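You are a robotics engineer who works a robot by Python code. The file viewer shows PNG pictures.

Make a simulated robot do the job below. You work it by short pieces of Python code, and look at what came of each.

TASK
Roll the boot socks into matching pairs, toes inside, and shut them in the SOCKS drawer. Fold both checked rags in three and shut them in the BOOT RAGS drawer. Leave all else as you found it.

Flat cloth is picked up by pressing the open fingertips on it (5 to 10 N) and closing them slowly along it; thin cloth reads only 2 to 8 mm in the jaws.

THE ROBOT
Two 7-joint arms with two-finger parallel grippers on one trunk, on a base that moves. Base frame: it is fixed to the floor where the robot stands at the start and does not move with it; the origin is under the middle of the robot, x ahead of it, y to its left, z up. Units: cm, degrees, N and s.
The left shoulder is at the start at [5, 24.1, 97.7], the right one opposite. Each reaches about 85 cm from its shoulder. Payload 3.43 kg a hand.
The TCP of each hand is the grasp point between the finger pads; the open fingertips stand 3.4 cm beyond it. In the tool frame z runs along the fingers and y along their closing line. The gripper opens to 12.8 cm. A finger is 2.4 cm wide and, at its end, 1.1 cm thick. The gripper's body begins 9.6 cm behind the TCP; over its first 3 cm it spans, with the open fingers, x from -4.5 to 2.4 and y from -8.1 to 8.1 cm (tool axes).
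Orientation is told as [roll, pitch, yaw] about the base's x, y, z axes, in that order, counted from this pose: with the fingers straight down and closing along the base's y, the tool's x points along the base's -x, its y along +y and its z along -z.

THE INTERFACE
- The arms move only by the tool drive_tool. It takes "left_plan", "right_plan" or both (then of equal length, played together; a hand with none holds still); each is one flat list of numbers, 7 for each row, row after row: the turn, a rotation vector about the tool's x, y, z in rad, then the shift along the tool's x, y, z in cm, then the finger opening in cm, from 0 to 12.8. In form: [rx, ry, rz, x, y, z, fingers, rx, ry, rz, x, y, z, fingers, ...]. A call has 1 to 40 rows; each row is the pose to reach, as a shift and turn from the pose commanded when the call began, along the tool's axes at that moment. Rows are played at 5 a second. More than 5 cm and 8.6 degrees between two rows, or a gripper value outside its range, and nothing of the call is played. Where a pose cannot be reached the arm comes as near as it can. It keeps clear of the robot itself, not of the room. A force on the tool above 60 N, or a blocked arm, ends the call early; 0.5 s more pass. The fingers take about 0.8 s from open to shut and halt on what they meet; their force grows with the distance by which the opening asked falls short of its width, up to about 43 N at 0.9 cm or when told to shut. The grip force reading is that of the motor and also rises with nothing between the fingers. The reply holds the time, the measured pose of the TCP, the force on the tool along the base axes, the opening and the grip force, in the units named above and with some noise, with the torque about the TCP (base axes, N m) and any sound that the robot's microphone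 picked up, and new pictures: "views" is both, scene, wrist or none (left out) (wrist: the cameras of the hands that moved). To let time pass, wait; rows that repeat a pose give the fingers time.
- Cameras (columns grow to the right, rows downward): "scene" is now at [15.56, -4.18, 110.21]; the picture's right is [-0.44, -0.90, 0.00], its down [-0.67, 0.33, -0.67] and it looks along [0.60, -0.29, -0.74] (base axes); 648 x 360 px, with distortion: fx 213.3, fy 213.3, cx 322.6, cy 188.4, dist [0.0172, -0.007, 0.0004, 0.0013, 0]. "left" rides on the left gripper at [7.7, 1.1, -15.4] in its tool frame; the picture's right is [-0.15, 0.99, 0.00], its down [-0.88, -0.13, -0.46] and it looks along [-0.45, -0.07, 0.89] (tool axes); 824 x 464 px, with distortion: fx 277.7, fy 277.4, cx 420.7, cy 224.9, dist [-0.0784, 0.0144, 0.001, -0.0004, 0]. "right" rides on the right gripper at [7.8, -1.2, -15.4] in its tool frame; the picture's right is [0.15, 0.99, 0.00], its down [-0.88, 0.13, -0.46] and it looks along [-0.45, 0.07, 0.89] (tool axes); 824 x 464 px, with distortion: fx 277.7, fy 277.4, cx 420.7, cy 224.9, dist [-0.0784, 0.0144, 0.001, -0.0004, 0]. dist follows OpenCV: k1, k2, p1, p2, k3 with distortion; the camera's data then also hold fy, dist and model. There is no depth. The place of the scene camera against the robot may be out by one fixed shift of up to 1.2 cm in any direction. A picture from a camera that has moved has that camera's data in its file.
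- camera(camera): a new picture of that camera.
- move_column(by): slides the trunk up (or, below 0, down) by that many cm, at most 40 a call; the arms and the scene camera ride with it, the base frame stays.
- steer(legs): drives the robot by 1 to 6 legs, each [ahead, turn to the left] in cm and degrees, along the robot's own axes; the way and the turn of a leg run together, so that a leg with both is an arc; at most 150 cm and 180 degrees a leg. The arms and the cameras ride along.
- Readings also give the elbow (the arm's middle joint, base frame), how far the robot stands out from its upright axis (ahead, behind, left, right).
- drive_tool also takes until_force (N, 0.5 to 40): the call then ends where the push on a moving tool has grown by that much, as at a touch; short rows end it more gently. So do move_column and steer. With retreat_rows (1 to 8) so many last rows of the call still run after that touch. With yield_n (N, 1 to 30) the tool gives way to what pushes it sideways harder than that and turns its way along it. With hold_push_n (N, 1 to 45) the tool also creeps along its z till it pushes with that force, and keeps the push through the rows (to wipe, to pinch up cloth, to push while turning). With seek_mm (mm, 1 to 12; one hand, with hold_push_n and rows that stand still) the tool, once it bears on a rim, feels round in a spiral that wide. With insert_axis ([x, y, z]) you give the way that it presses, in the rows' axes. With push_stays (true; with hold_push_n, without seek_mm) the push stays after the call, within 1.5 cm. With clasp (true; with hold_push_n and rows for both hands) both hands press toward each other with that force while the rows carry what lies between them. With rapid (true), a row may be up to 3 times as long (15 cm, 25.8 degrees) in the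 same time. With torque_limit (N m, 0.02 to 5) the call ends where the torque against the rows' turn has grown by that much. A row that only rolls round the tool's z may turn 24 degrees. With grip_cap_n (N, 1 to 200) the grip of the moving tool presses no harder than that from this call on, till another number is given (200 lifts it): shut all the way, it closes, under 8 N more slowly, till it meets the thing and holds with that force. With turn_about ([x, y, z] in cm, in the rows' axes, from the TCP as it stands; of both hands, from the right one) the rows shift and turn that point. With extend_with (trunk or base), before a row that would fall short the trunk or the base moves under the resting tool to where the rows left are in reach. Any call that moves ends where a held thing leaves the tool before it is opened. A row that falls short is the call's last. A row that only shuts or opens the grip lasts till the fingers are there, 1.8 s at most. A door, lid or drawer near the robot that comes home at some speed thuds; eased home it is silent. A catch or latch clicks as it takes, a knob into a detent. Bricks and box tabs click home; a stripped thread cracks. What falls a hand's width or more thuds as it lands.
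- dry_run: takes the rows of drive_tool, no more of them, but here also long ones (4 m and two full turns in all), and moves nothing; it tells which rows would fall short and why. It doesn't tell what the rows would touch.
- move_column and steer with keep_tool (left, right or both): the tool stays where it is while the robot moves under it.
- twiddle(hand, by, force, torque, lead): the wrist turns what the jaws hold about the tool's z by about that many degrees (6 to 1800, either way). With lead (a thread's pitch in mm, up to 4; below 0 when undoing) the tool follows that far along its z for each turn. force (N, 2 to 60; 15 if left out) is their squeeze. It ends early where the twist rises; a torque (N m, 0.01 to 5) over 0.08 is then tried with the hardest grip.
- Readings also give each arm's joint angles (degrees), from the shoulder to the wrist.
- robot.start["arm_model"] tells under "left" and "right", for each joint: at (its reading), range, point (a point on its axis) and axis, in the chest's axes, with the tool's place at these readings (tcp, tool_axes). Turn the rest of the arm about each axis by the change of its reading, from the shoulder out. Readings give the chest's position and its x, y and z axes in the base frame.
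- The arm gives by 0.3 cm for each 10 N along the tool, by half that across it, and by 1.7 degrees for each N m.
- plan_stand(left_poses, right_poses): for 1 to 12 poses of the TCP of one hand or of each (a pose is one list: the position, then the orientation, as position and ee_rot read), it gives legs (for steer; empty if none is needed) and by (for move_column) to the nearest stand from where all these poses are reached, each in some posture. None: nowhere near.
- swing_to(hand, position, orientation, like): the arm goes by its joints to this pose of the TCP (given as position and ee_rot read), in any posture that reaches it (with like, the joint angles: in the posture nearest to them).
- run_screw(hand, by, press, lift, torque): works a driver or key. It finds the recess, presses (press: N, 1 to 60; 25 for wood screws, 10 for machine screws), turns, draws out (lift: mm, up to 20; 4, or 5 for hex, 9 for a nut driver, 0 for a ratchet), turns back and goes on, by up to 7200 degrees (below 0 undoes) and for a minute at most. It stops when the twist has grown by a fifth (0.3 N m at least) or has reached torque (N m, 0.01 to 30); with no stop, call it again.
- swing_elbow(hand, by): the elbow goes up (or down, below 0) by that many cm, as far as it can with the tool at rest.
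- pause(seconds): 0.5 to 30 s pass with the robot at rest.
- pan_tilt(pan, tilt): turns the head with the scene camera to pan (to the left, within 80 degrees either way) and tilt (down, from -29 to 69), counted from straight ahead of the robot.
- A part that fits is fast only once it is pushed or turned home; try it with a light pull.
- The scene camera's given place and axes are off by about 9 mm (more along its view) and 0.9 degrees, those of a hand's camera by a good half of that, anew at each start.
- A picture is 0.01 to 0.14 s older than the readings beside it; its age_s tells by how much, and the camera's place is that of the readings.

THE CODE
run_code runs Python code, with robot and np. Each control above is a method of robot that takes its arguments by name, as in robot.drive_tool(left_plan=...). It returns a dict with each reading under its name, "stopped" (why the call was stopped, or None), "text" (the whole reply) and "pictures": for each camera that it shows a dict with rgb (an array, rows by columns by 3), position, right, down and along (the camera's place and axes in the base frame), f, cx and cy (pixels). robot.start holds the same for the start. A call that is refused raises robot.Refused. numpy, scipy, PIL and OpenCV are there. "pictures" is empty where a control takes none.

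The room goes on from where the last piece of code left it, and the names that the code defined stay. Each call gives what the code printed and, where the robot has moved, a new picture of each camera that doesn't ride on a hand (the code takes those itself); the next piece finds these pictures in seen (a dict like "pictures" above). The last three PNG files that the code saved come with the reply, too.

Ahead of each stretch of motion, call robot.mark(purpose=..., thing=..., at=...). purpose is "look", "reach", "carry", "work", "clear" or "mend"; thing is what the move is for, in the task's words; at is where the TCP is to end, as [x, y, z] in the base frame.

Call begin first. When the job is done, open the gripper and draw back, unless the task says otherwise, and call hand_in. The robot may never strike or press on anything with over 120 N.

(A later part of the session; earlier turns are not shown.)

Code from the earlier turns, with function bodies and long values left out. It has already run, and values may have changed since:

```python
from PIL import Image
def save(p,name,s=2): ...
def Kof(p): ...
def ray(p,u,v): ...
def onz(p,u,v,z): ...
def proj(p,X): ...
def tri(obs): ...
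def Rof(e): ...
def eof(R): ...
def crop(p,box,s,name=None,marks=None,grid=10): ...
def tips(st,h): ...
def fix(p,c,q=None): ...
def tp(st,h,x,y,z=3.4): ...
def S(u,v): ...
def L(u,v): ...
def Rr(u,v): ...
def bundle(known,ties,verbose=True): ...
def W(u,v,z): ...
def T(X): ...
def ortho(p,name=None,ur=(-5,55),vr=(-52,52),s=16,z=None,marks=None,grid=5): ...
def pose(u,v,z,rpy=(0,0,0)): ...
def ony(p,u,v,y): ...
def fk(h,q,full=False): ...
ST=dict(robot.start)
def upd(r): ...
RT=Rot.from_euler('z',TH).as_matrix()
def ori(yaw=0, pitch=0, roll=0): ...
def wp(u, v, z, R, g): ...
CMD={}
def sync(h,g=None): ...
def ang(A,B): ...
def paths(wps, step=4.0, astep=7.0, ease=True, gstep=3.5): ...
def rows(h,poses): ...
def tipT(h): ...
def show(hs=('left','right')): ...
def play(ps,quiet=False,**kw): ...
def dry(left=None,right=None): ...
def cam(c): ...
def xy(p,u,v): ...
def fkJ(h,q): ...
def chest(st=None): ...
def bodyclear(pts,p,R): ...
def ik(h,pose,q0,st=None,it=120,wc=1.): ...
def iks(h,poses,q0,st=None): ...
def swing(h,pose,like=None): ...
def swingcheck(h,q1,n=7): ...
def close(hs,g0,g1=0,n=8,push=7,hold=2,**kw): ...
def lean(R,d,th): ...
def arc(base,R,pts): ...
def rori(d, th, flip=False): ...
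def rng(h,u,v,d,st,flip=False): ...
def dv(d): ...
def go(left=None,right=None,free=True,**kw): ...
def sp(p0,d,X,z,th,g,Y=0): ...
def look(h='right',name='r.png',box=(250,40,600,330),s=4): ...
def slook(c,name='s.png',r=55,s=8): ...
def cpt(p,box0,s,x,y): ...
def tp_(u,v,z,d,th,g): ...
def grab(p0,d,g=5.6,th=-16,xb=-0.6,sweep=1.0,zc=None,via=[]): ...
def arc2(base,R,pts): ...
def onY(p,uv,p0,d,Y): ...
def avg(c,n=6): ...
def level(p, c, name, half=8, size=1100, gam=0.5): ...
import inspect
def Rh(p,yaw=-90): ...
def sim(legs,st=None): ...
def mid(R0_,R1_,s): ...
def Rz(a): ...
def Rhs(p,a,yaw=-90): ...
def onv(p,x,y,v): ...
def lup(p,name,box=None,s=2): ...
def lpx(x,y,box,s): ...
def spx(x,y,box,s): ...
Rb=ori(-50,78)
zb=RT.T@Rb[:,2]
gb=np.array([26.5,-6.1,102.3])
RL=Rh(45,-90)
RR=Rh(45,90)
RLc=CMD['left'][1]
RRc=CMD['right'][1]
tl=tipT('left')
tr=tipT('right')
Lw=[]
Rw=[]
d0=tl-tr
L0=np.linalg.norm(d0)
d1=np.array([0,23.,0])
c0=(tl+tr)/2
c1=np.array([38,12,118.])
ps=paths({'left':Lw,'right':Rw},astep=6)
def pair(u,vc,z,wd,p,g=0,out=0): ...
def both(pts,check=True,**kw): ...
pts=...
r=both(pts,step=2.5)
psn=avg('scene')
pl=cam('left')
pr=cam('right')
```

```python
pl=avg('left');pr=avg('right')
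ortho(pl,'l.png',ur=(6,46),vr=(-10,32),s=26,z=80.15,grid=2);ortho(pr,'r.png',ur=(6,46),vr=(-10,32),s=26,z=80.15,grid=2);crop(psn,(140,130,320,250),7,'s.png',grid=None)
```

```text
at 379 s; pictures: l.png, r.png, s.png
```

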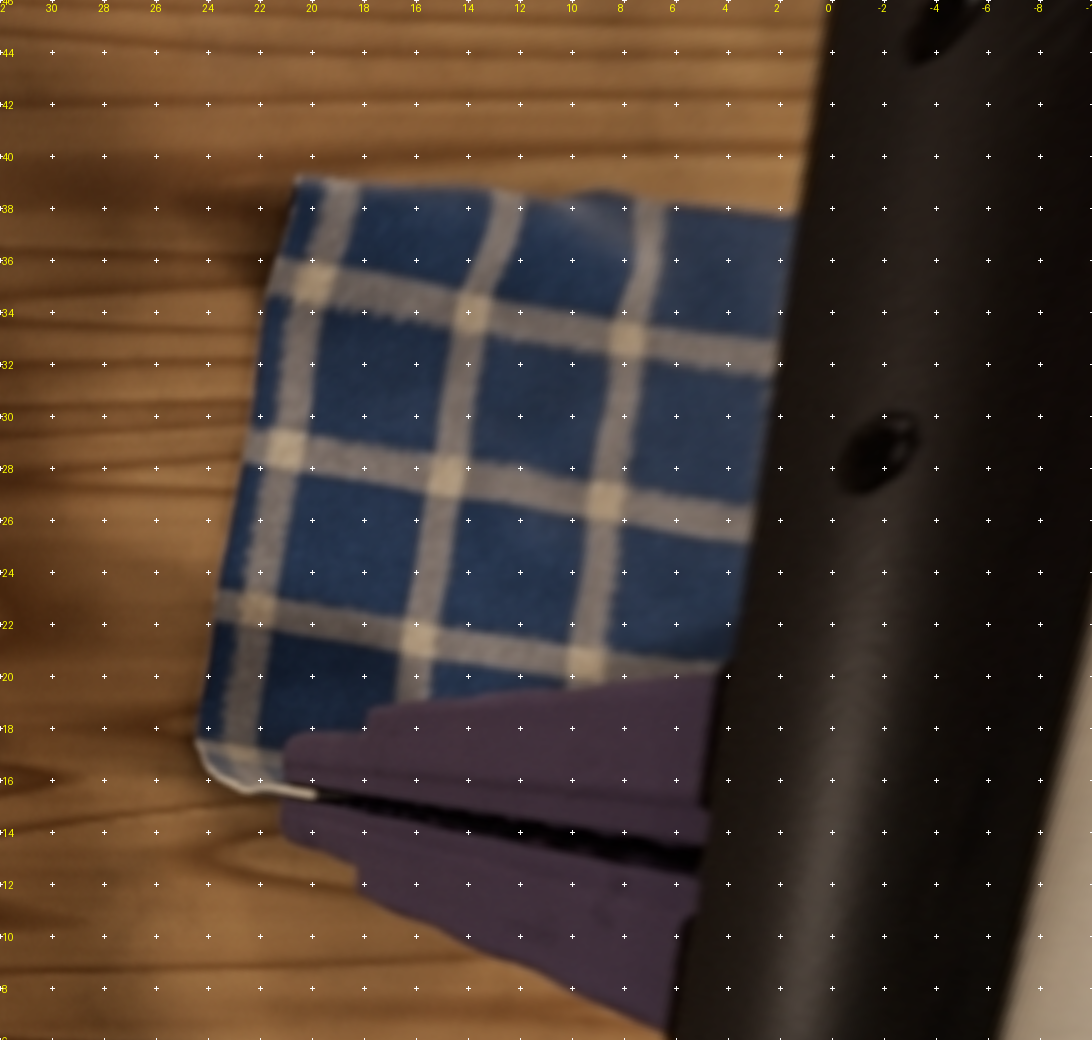

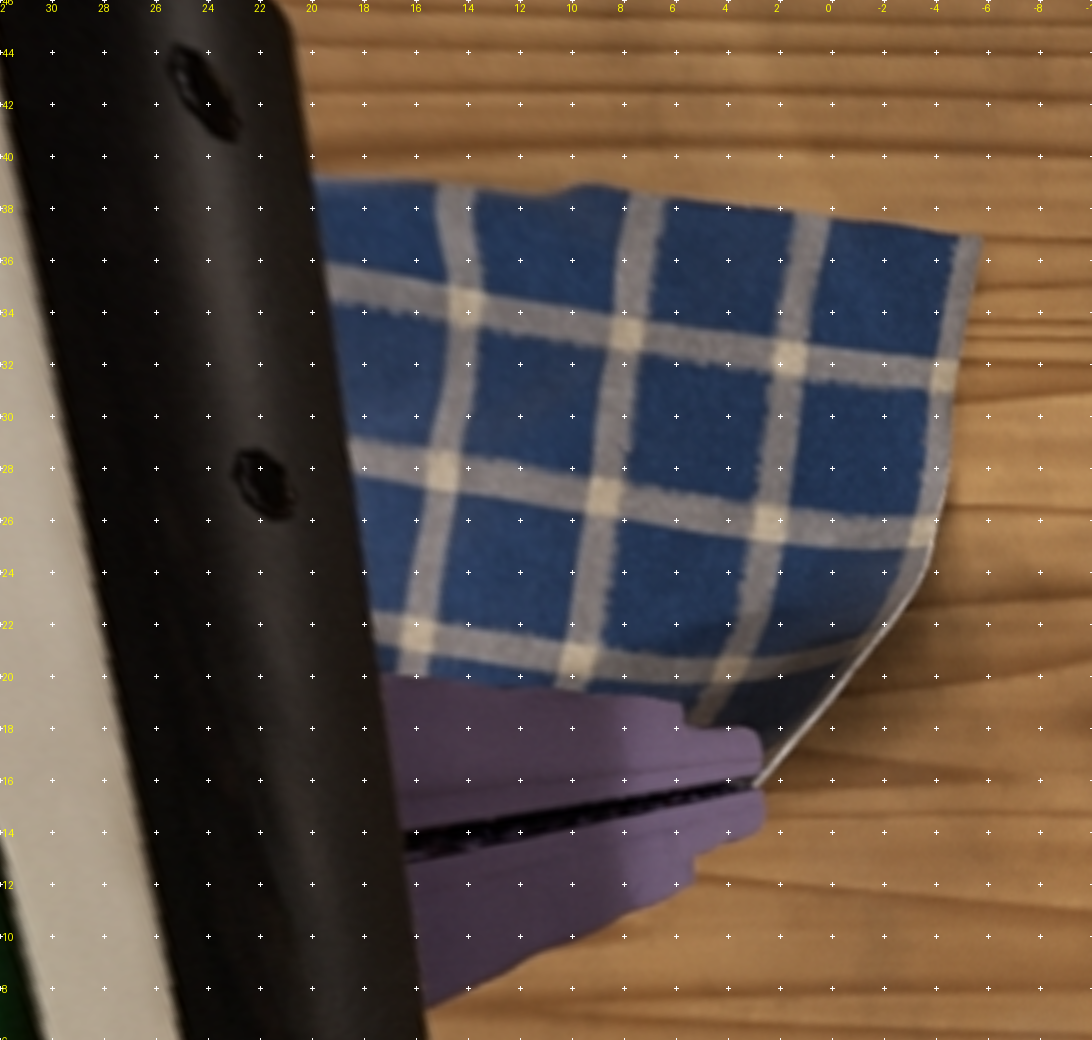

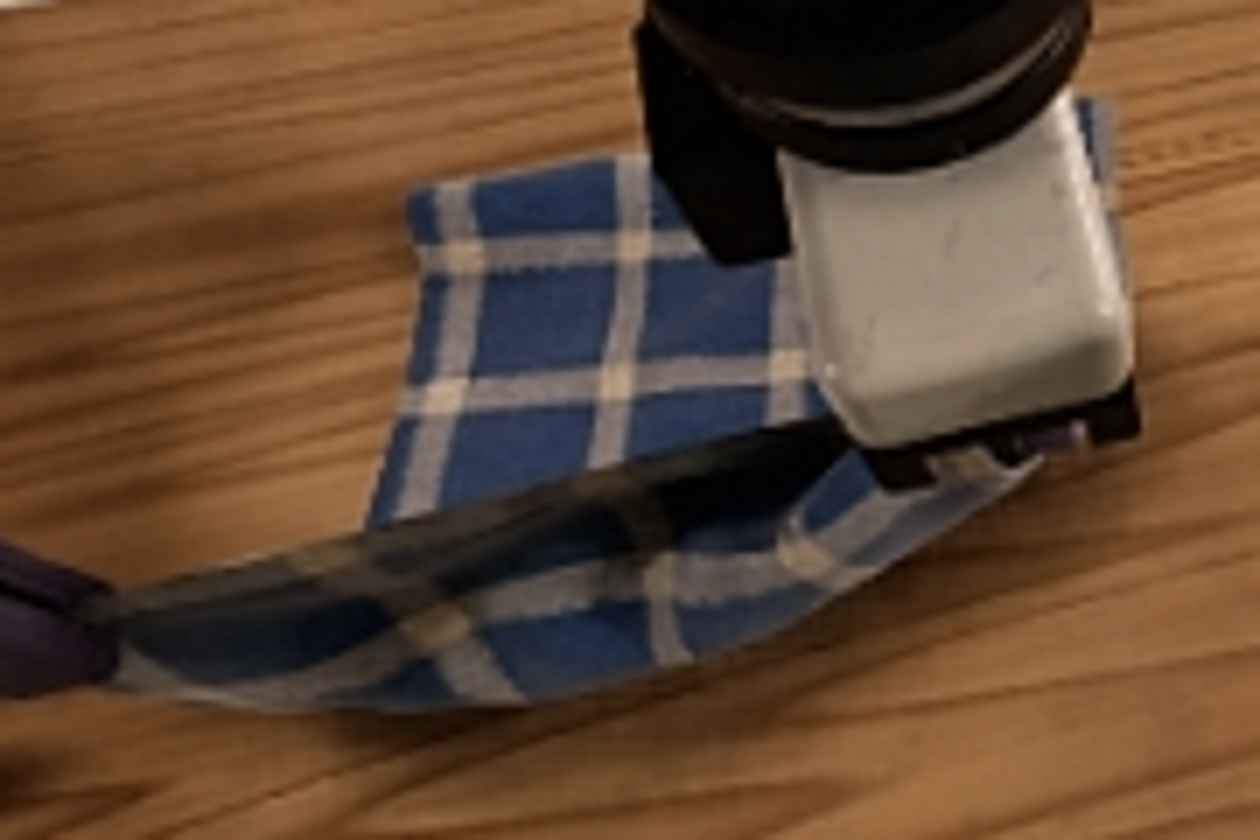

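```python
ra=-8.8;e_=np.array([np.cos(np.radians(ra)),np.sin(np.radians(ra))]);n_=np.array([-e_[1],e_[0]]);ref=np.array([26.9,8.8])
def PT(s,t,h): return (*(ref-(s-11.65)*e_+(t-13)*n_),80+h)
def RLf(p): return Rz(ra)@Rh(p,-90)
def RRf(p,y): return Rz(ra)@lean(ori(y),[1,0,0],p)
pts=[(wp(*PT(22.5,25.8,8.8),RLf(-5),0),wp(*PT(21,2.0,9.3),RRf(0,115),0)),
     (wp(*PT(18.3,25.7,5.3),RLf(-17),0),wp(*PT(17.3,2.2,6),RRf(-5,135),0)),
     (wp(*PT(15.4,25.6,2.1),RLf(-26),0),wp(*PT(14.6,2.3,3),RRf(-8,152),0))]
iks('left',[a for a,b in pts],np.array(ST['left_joint angles']));iks('right',[b for a,b in pts],np.array(ST['right_joint angles']))
robot.mark(purpose='work',thing='blue checked rag',at=[float(x) for x in pts[-1][0][0]])
r=both(pts,step=1.8,astep=6)
if r:
    pl=avg('left');pr=avg('right');psn=avg('scene')
    save(pl,'l.png',2);save(pr,'r.png',2);crop(psn,(140,100,340,250),6,'s.png',grid=None)
```

```text
Traceback (most recent call last):
  File "code109", line 8, in <module>
    iks('left',[a for a,b in pts],np.array(ST['left_joint angles']));iks('right',[b for a,b in pts],np.array(ST['right_joint angles']))
    ~~~^^^^^^^^^^^^^^^^^^^^^^^^^^^^^^^^^^^^^^^^^^^^^^^^^^^^^^^^^^^^^
  File "code10", line 40, in iks
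    q0,e,a,bc,el=ik(h,P_,q0,st);out.append(q0);print(h,q0.round(0),'err %.1f %.1f body %.1f'%(e,a,bc),'elb',el.round(0))
                 ~~^^^^^^^^^^^^
  File "code10", line 28, in ik
    p,R,pts,J=fkJ(h,q);e=np.r_[(pt-p)/25,cv2.Rodrigues(Rt@R.T)[0].ravel()];J[:3]/=25
              ~~~^^^^^
  File "code10", line 5, in fkJ
    a=AX[h][i];p=PT[h][i]
                 ~~^^^
TypeError: 'function' object is not subscriptable
at 379 s; pictures: none, as the robot has not moved
```

```python
am=robot.start['arm_model'];print(type(am['left']),am['left'].keys() if isinstance(am['left'],dict) else '')
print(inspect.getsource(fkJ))
def RP(s,t,h): return (*(ref-(s-11.65)*e_+(t-13)*n_),80+h)
m=am['left'];print(str(m)[:500])
```

```text
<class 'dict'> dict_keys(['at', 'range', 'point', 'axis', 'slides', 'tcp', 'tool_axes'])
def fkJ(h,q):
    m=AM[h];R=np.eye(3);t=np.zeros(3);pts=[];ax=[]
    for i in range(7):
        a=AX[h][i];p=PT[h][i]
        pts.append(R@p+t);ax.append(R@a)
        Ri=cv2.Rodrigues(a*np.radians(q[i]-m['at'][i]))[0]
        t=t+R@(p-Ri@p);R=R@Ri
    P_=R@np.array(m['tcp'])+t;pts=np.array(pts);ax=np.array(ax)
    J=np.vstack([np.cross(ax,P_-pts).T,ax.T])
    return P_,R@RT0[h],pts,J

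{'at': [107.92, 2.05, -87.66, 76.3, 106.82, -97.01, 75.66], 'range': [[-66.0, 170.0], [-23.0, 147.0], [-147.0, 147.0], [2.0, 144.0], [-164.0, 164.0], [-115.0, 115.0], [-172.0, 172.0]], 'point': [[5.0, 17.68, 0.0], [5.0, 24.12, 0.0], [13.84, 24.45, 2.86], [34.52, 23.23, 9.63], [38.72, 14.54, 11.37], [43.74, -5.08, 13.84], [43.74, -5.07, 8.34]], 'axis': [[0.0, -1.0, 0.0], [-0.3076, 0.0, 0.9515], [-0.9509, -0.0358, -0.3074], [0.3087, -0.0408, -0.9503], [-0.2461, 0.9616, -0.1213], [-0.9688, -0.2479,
at 379 s; pictures: none, as the robot has not moved
```

```python
PT={h:np.array(am[h]['point'],float) for h in('left','right')}
pts=[(wp(*RP(22.5,25.8,8.8),RLf(-5),0),wp(*RP(21,2.0,9.3),RRf(0,115),0)),
     (wp(*RP(18.3,25.7,5.3),RLf(-17),0),wp(*RP(17.3,2.2,6),RRf(-5,135),0)),
     (wp(*RP(15.4,25.6,2.1),RLf(-26),0),wp(*RP(14.6,2.3,3),RRf(-8,152),0))]
iks('left',[a for a,b in pts],np.array(ST['left_joint angles']));iks('right',[b for a,b in pts],np.array(ST['right_joint angles']))
robot.mark(purpose='work',thing='blue checked rag',at=[float(x) for x in pts[-1][0][0]])
r=both(pts,step=1.8,astep=6)
if r:
    pl=avg('left');pr=avg('right');psn=avg('scene')
    save(pl,'l.png',2);save(pr,'r.png',2);crop(psn,(140,100,340,250),6,'s.png',grid=None)
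```

```text
left [  99.   52. -101.  112.   97.  -87.  -40.] err 0.0 0.0 body 21.7 elb [  4.  47. 119.]
left [  95.   37. -105.   86.  105.  -91.  -52.] err 0.0 0.0 body 18.9 elb [  9.  42. 117.]
left [  89.   24. -109.   60.  111.  -96.  -65.] err 0.0 0.0 body 15.9 elb [ 12.  35. 115.]
right [ 99.  15. -99. 105.  97. -82. -18.] err 0.0 0.0 body 13.8 elb [ 13. -30. 120.]
right [ 92.  15. -98.  92.  97. -83. -50.] err 0.0 0.0 body 13.7 elb [ 13. -30. 117.]
right [ 87.  13. -97.  81.  96. -84. -75.] err 0.0 0.0 body 13.3 elb [ 13. -29. 114.]
rows 11 stopped None ["left joints allow a turn about the tool's z of: [110.0, -230.0]", "right joints allow a turn about the tool's z of: [250.0, -90.0]"]
left tip [24.93 21.83 82.16] err 0.19 0.4 F [2.8, -1.3, 1.1] g 0.19 42.7 q [78.2, 25.5, -86.3, 60.8, 93.4, -106.8, -61.7] elb [ 11.  36. 110.]
right tip [22.35 -1.41 83.  ] err 0.09 0.5 F [-0.4, 0.7, 2.2] g 0.19 16.8 q [86.0, 13.0, -95.5, 81.8, 94.6, -84.8, -75.3] elb [ 13. -29. 114.]
at 382 s; pictures: scene, l.png, r.png, s.png
```

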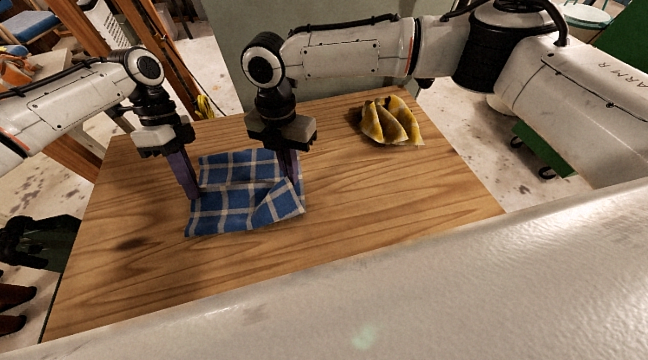

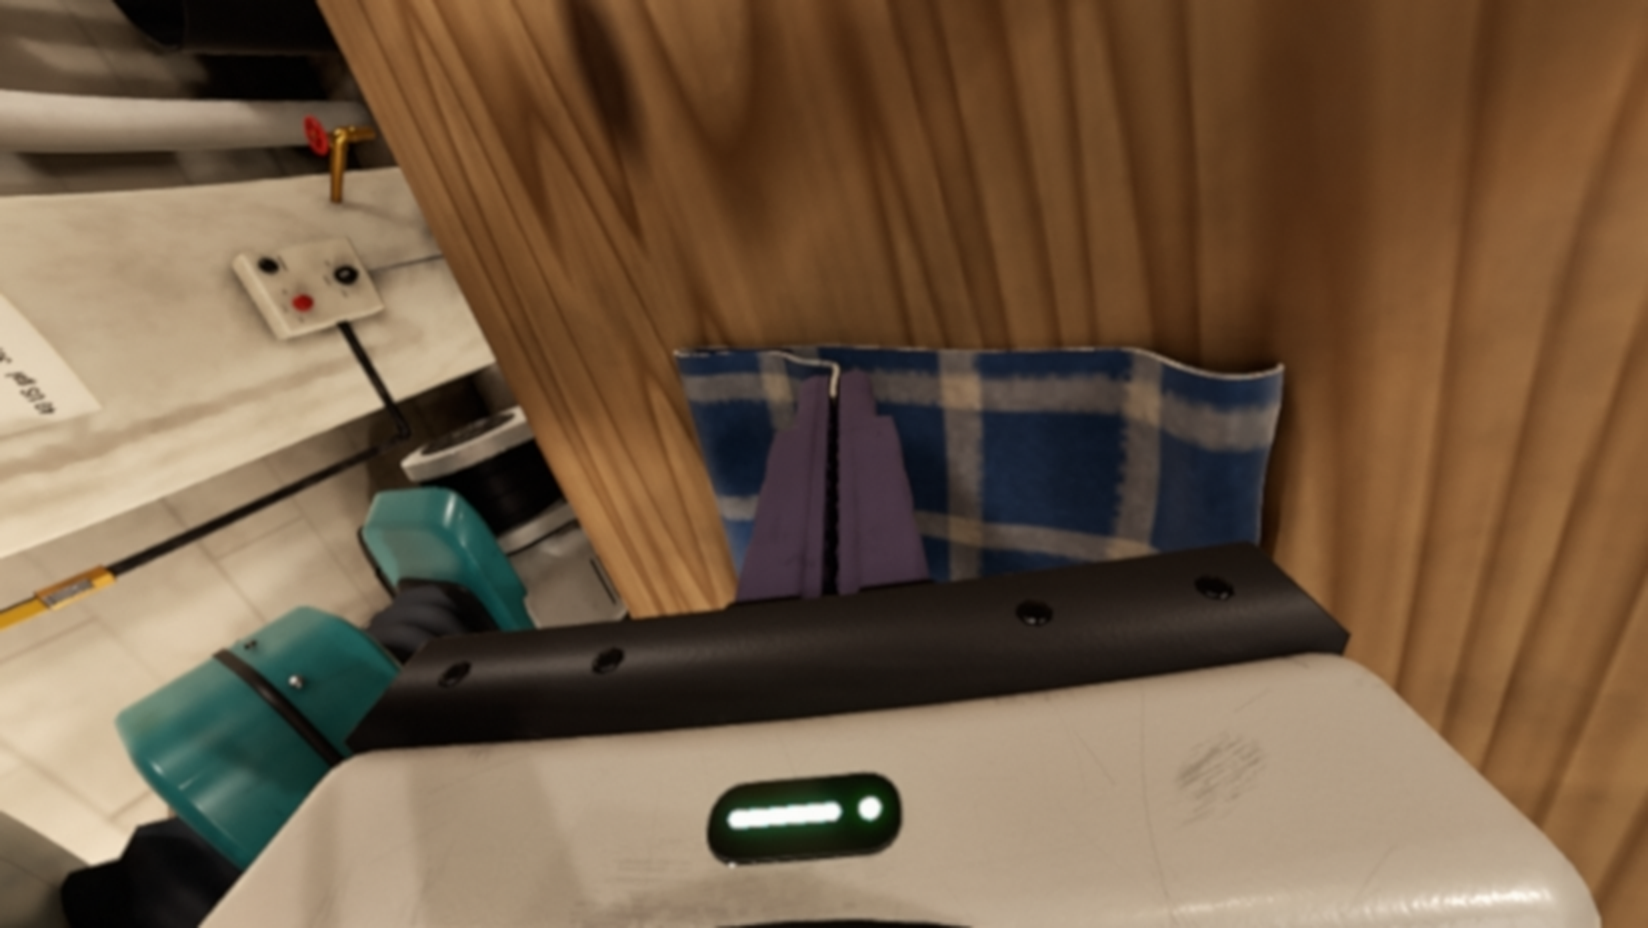

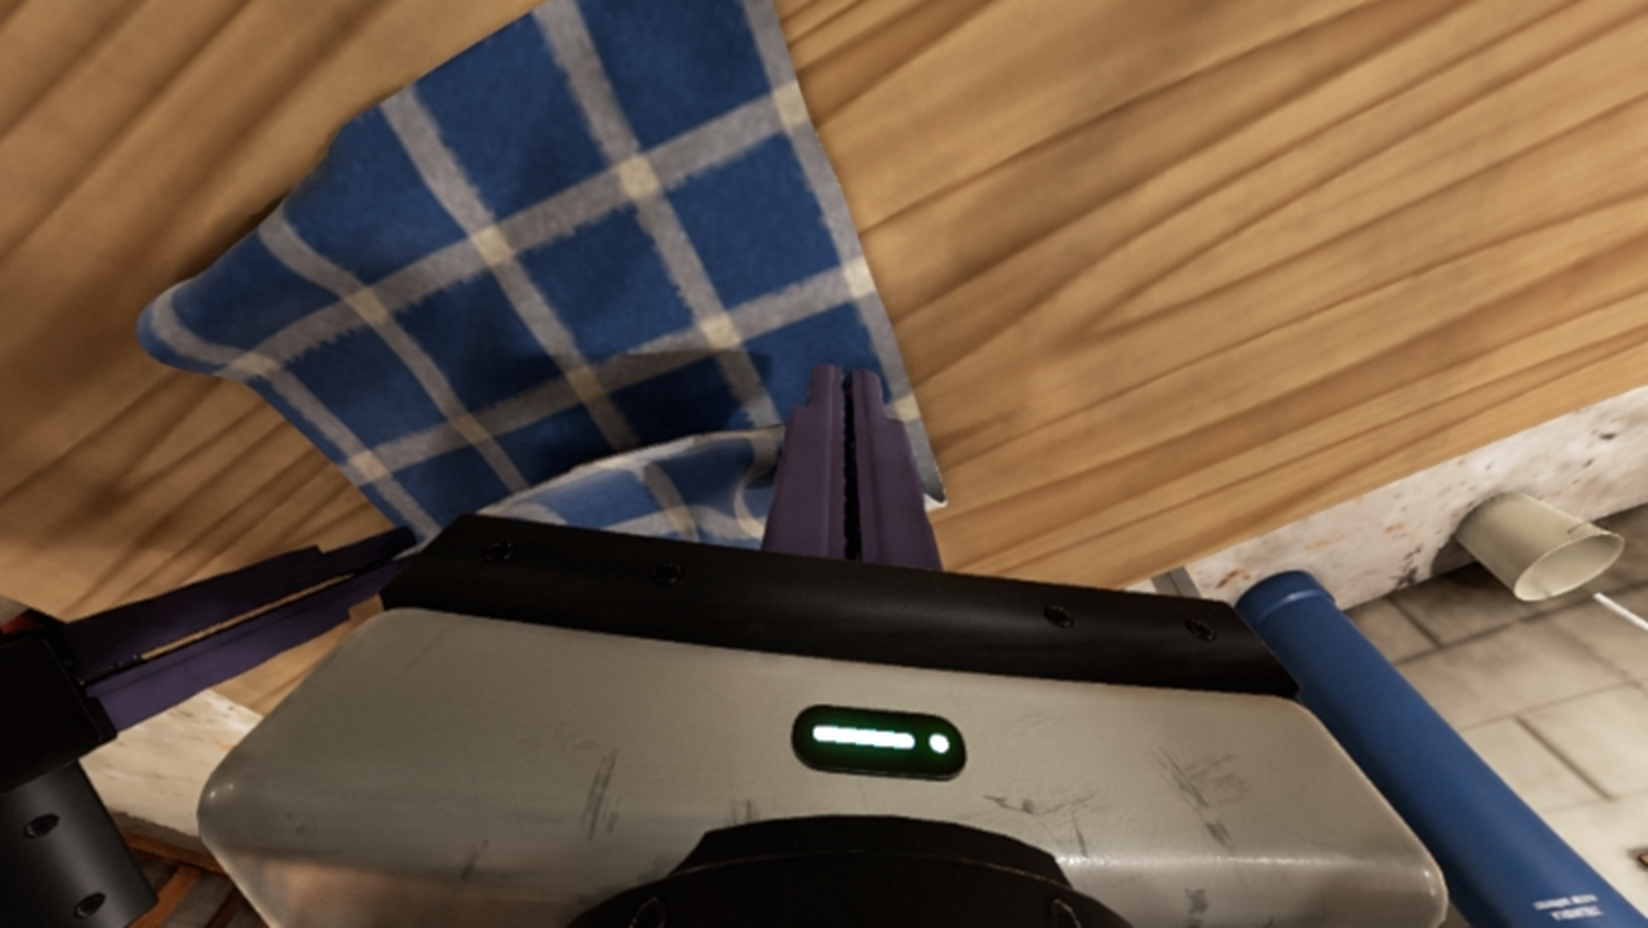

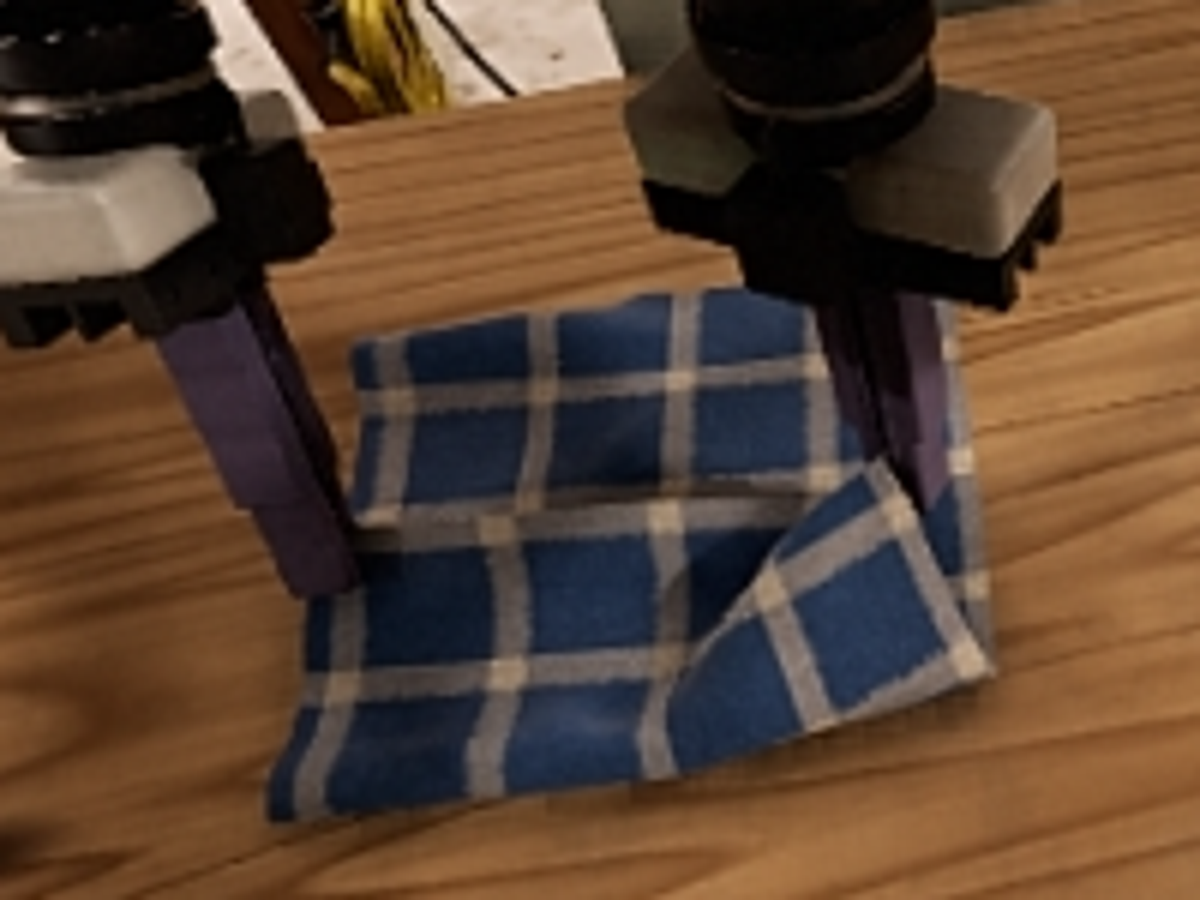

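```python
sb=(140,100)
for nm,px in[('s4 edge',(970,662)),('s5 edge',(900,515)),('peak',(878,460)),('s5 t6.75',(768,590)),('s6 t13',(665,515)),('s5 t13',(668,660)),('s6 t19',(497,528)),('fold left',(272,820))]:
    print(nm,[T(onz(psn,*spx(*px,sb,6),z)).round(1) for z in(80.5,82,84,86,88)])
ortho(psn,'o.png',ur=(6,46),vr=(-10,32),s=26,z=80.5,grid=2)
a=pr['f32'][170:300,330:500];Image.fromarray((np.clip(a/200,0,1)**.6*255).astype('u1')).resize((1360,1040),Image.BICUBIC).save('r.png')
```

```text
s4 edge [array([15.2, -2.1, 80.5]), array([14.4, -2.1, 82. ]), array([13.4, -2. , 84. ]), array([12.4, -2. , 86. ]), array([11.4, -2. , 88. ])]
s5 edge [array([22.8, -0.7, 80.5]), array([21.8, -0.7, 82. ]), array([20.5, -0.7, 84. ]), array([19.1, -0.8, 86. ]), array([17.8, -0.8, 88. ])]
peak [array([25.9, -0.3, 80.5]), array([24.8, -0.3, 82. ]), array([23.3, -0.4, 84. ]), array([21.9, -0.4, 86. ]), array([20.4, -0.4, 88. ])]
s5 t6.75 [array([20.7,  5.3, 80.5]), array([19.7,  5. , 82. ]), array([18.5,  4.8, 84. ]), array([17.2,  4.5, 86. ]), array([16. ,  4.2, 88. ])]
s6 t13 [array([25.5,  9. , 80.5]), array([24.4,  8.7, 82. ]), array([23. ,  8.2, 84. ]), array([21.5,  7.8, 86. ]), array([20. ,  7.3, 88. ])]
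s5 t13 [array([18.5,  9.5, 80.5]), array([17.7,  9.2, 82. ]), array([16.5,  8.7, 84. ]), array([15.3,  8.2, 86. ]), array([14.2,  7.8, 88. ])]
s6 t19 [array([26.8, 16. , 80.5]), array([25.6, 15.4, 82. ]), array([24.1, 14.7, 84. ]), array([22.6, 13.9, 86. ]), array([21.1, 13.2, 88. ])]
fold left [array([15.8, 24.3, 80.5]), array([15. , 23.5, 82. ]), array([14. , 22.4, 84. ]), array([12.9, 21.3, 86. ]), array([11.9, 20.1, 88. ])]
at 382 s; pictures: o.png, r.png
```

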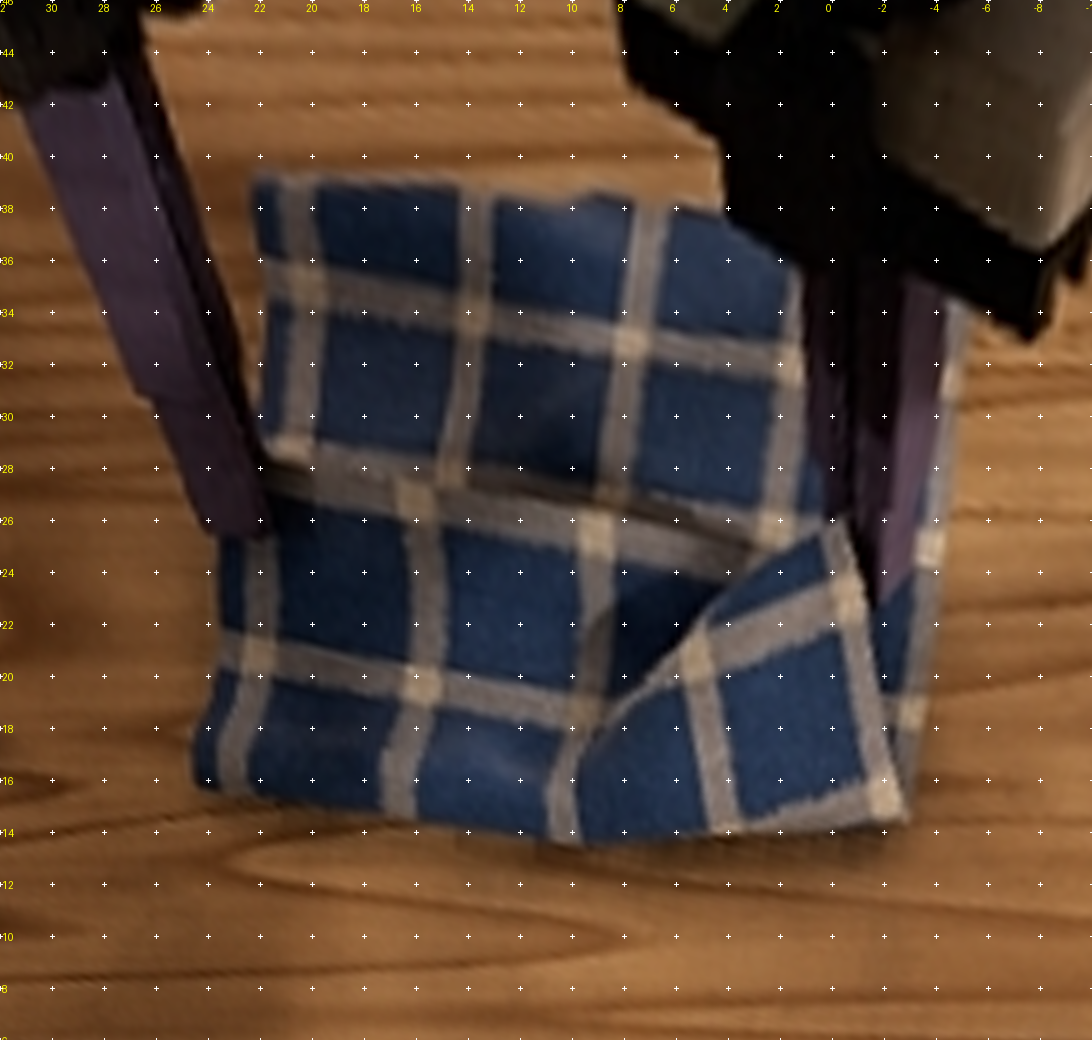

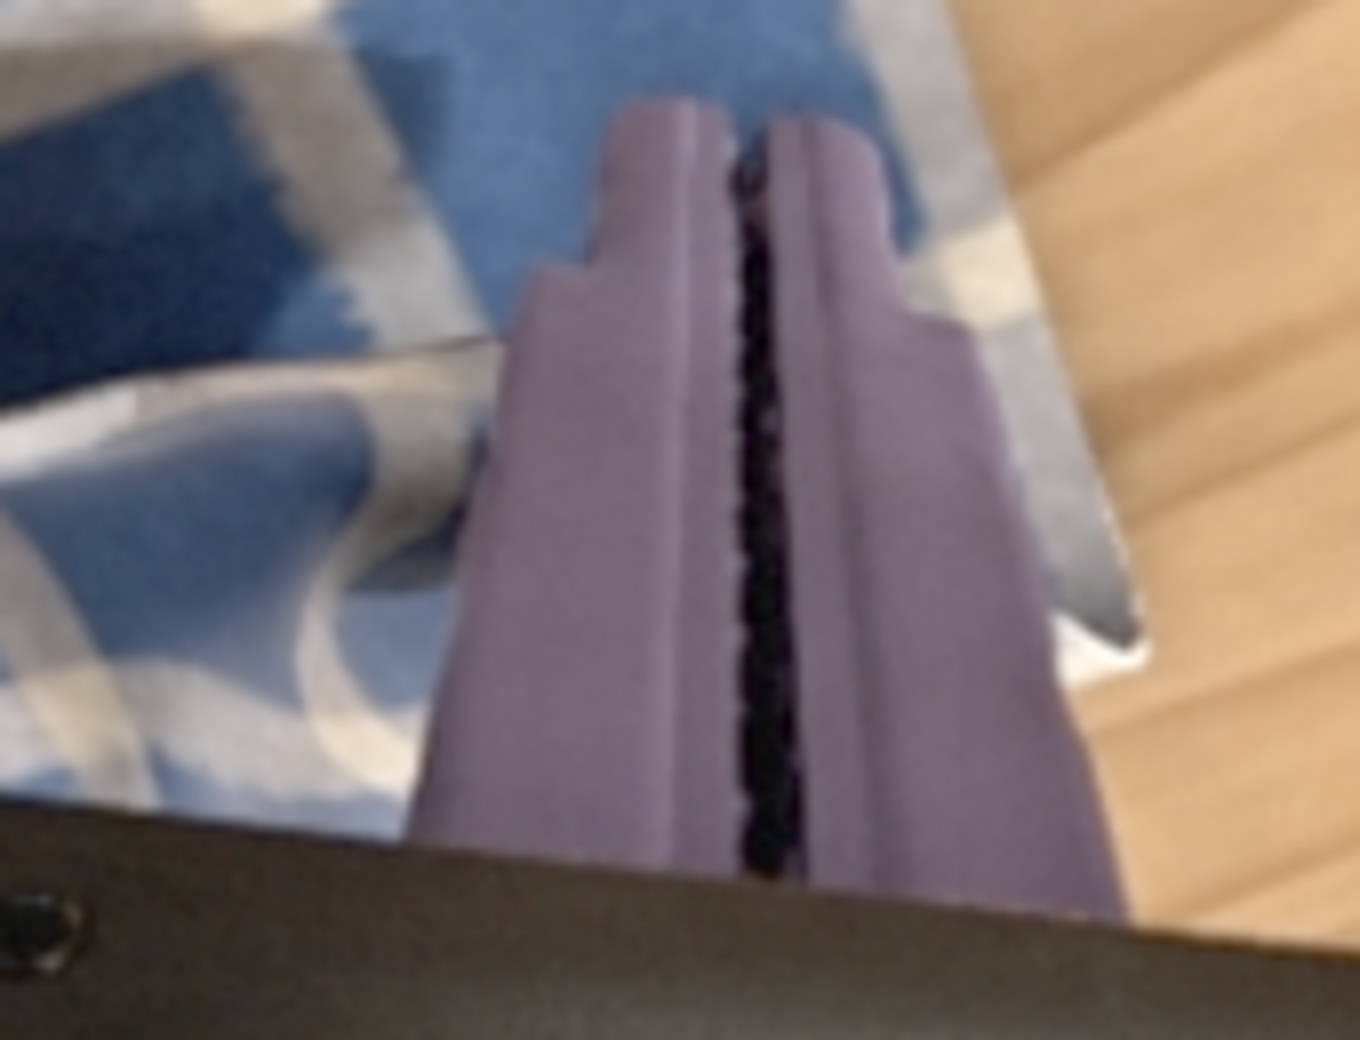

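```python
R2=Rz(ra)@lean(ori(140),[1,-0.15,0],42)
Rw=[wp(23.4,-2,83.2,mid(CMD['right'][1],R2,.5),0),wp(24.6,-2.6,82.2,R2,0)]
iks('right',Rw,np.array(ST['right_joint angles']))
go(right=Rw,free=False,astep=7)
pr=avg('right');psn=avg('scene');look('right','r.png',box=(250,60,600,320),s=4);crop(psn,(140,100,340,250),6,'s.png',grid=None)
```

```text
right [  90.   13. -103.  103.   71.  -82.  -45.] err 0.0 0.0 body 13.4 elb [ 13. -29. 115.]
right [  90.    3. -116.  109.   48.  -93.  -17.] err 0.0 0.0 body 10.9 elb [ 14. -24. 115.]
rows 9 stopped None ["right joints allow a turn about the tool's z of: [260.0, -160.0]"]
right tip [24.69 -2.73 82.14] err 0.18 0.4 F [0.2, 1.7, 0.6] g 0.19 16.7 q [90.5, 3.2, -115.9, 109.5, 47.9, -92.3, -16.9] elb [ 14. -24. 115.]
at 384 s; pictures: scene, r.png, s.png
```

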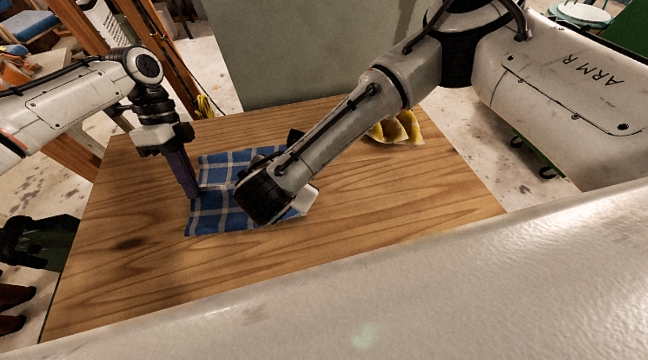

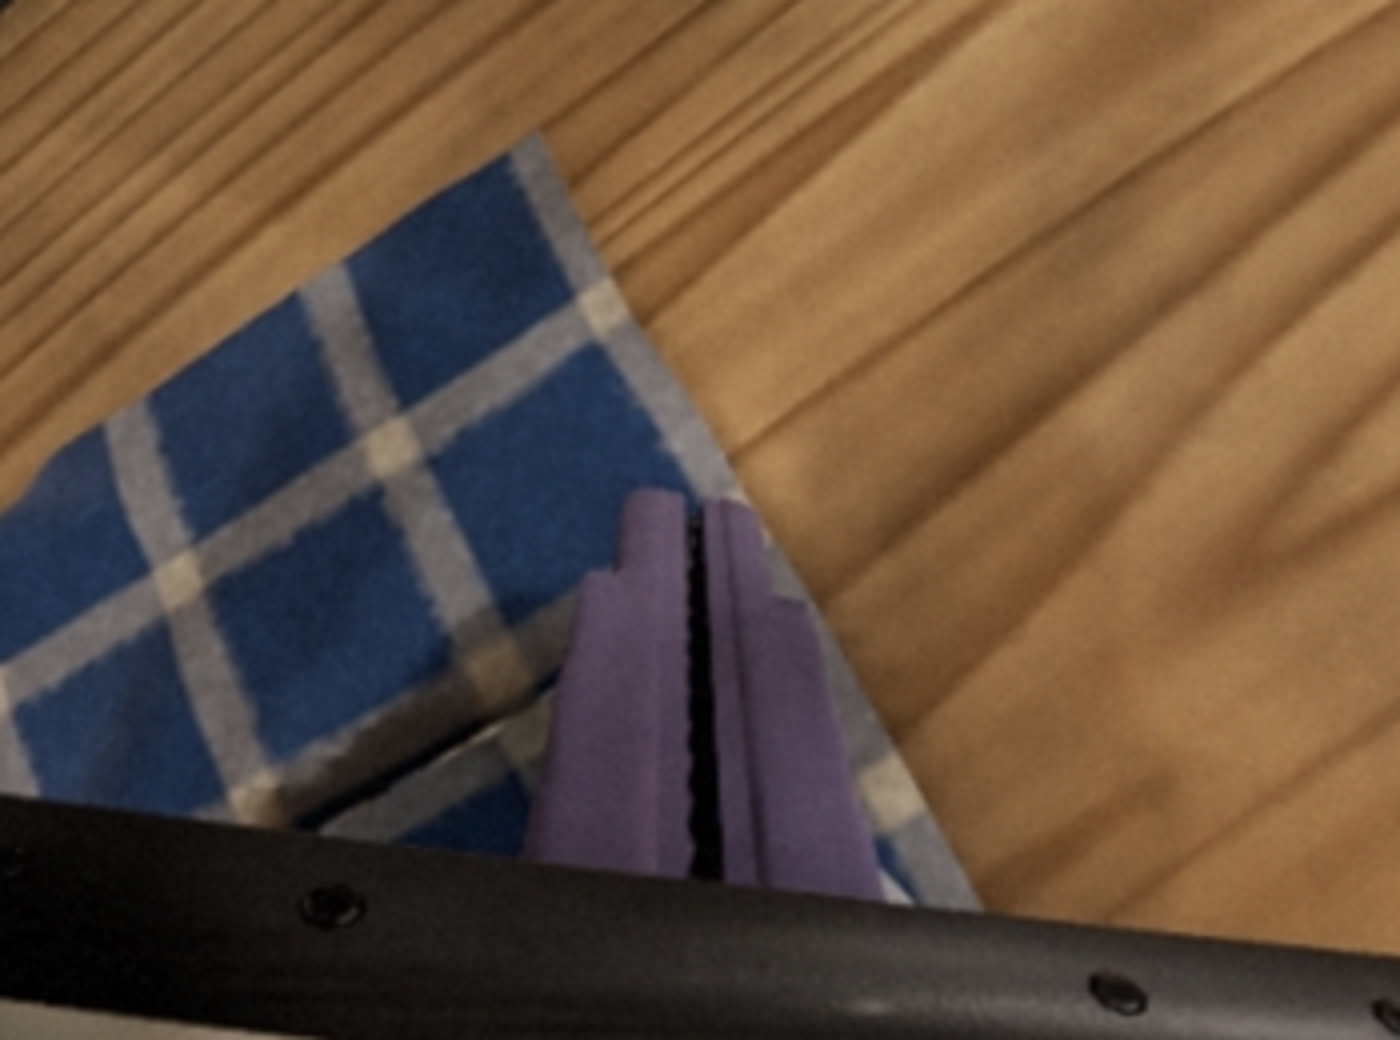

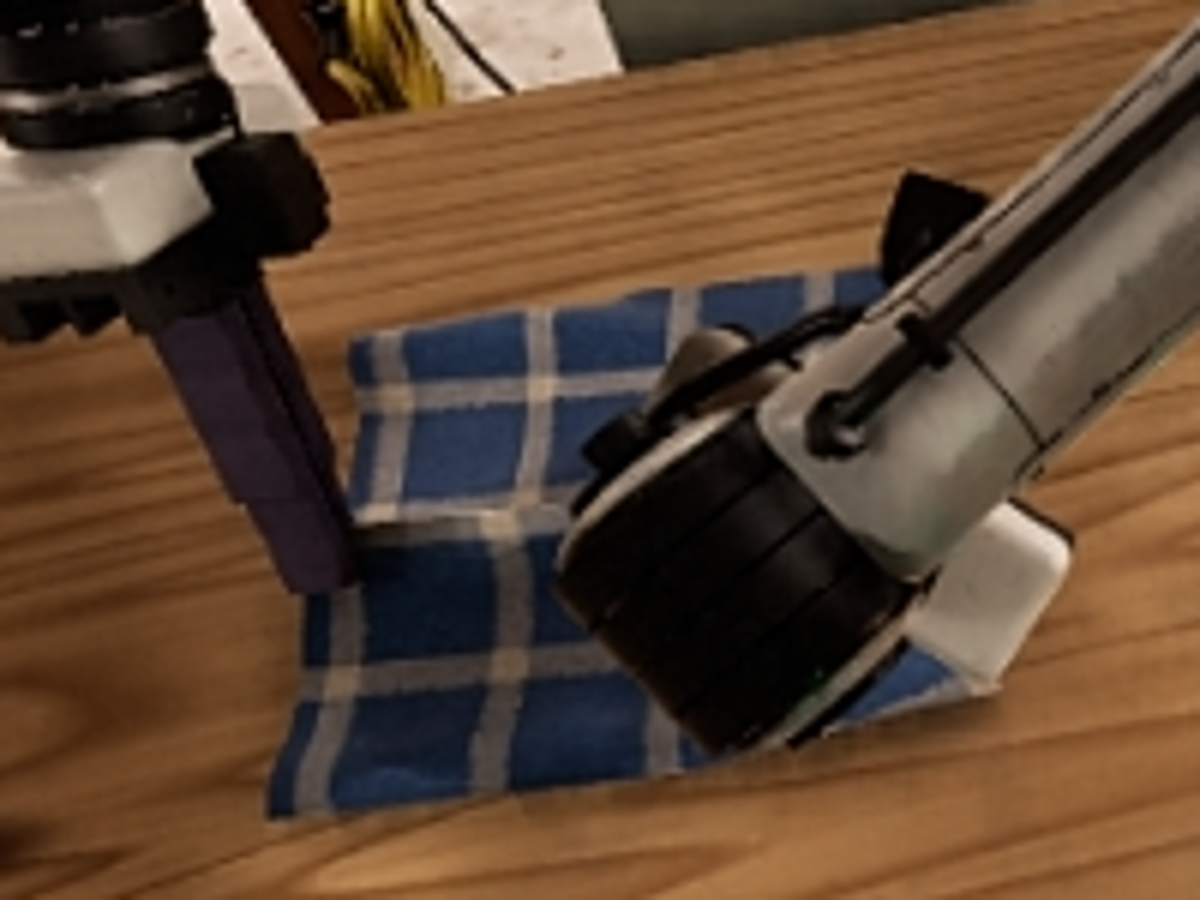

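```python
tl=tipT('left');tr=tipT('right');RLc=CMD['left'][1];RRc=CMD['right'][1]
robot.mark(purpose='clear',thing='blue checked rag',at=[float(x) for x in W(34,22,94)])
pts=[(wp(*(tl+[0.3,0,0.2]),RLc,2.4),wp(*(tr+[0.3,-0.2,0.3]),RRc,2.2)),
     (wp(*(tl+[2.6,0,3.2]),RLc,3.2),wp(*(tr+[2.6,-1,3.5]),RRc,3)),
     (wp(34,22,91,RLf(0),4),wp(32,-4.5,91,RRf(0,90),4))]
r=both(pts,step=2.5,gstep=1.0)
pl=avg('left');pr=avg('right');psn=avg('scene')
ortho(pl,'l.png',ur=(6,46),vr=(-10,32),s=26,z=80.3,grid=2);ortho(pr,'r.png',ur=(6,46),vr=(-10,32),s=26,z=80.3,grid=2);ortho(psn,'o.png',ur=(6,46),vr=(-10,32),s=26,z=80.5,grid=2)
```

```text
rows 15 stopped None ["left joints allow a turn about the tool's z of: [110.0, -230.0]", "right joints allow a turn about the tool's z of: [190.0, -140.0]"]
left tip [33.83 22.04 91.  ] err 0.17 0.4 F [-0.5, -2.2, 2.5] g 3.92 0.0 q [87.7, 33.9, -81.6, 74.3, 86.5, -96.4, -58.3] elb [ 10.  40. 115.]
right tip [32.04 -4.62 90.96] err 0.12 0.4 F [-1.3, 0.0, 0.4] g 3.89 0.0 q [91.7, 11.7, -88.3, 68.0, 90.5, -92.5, -25.2] elb [ 14. -28. 117.]
at 388 s; pictures: scene, l.png, r.png, o.png
```

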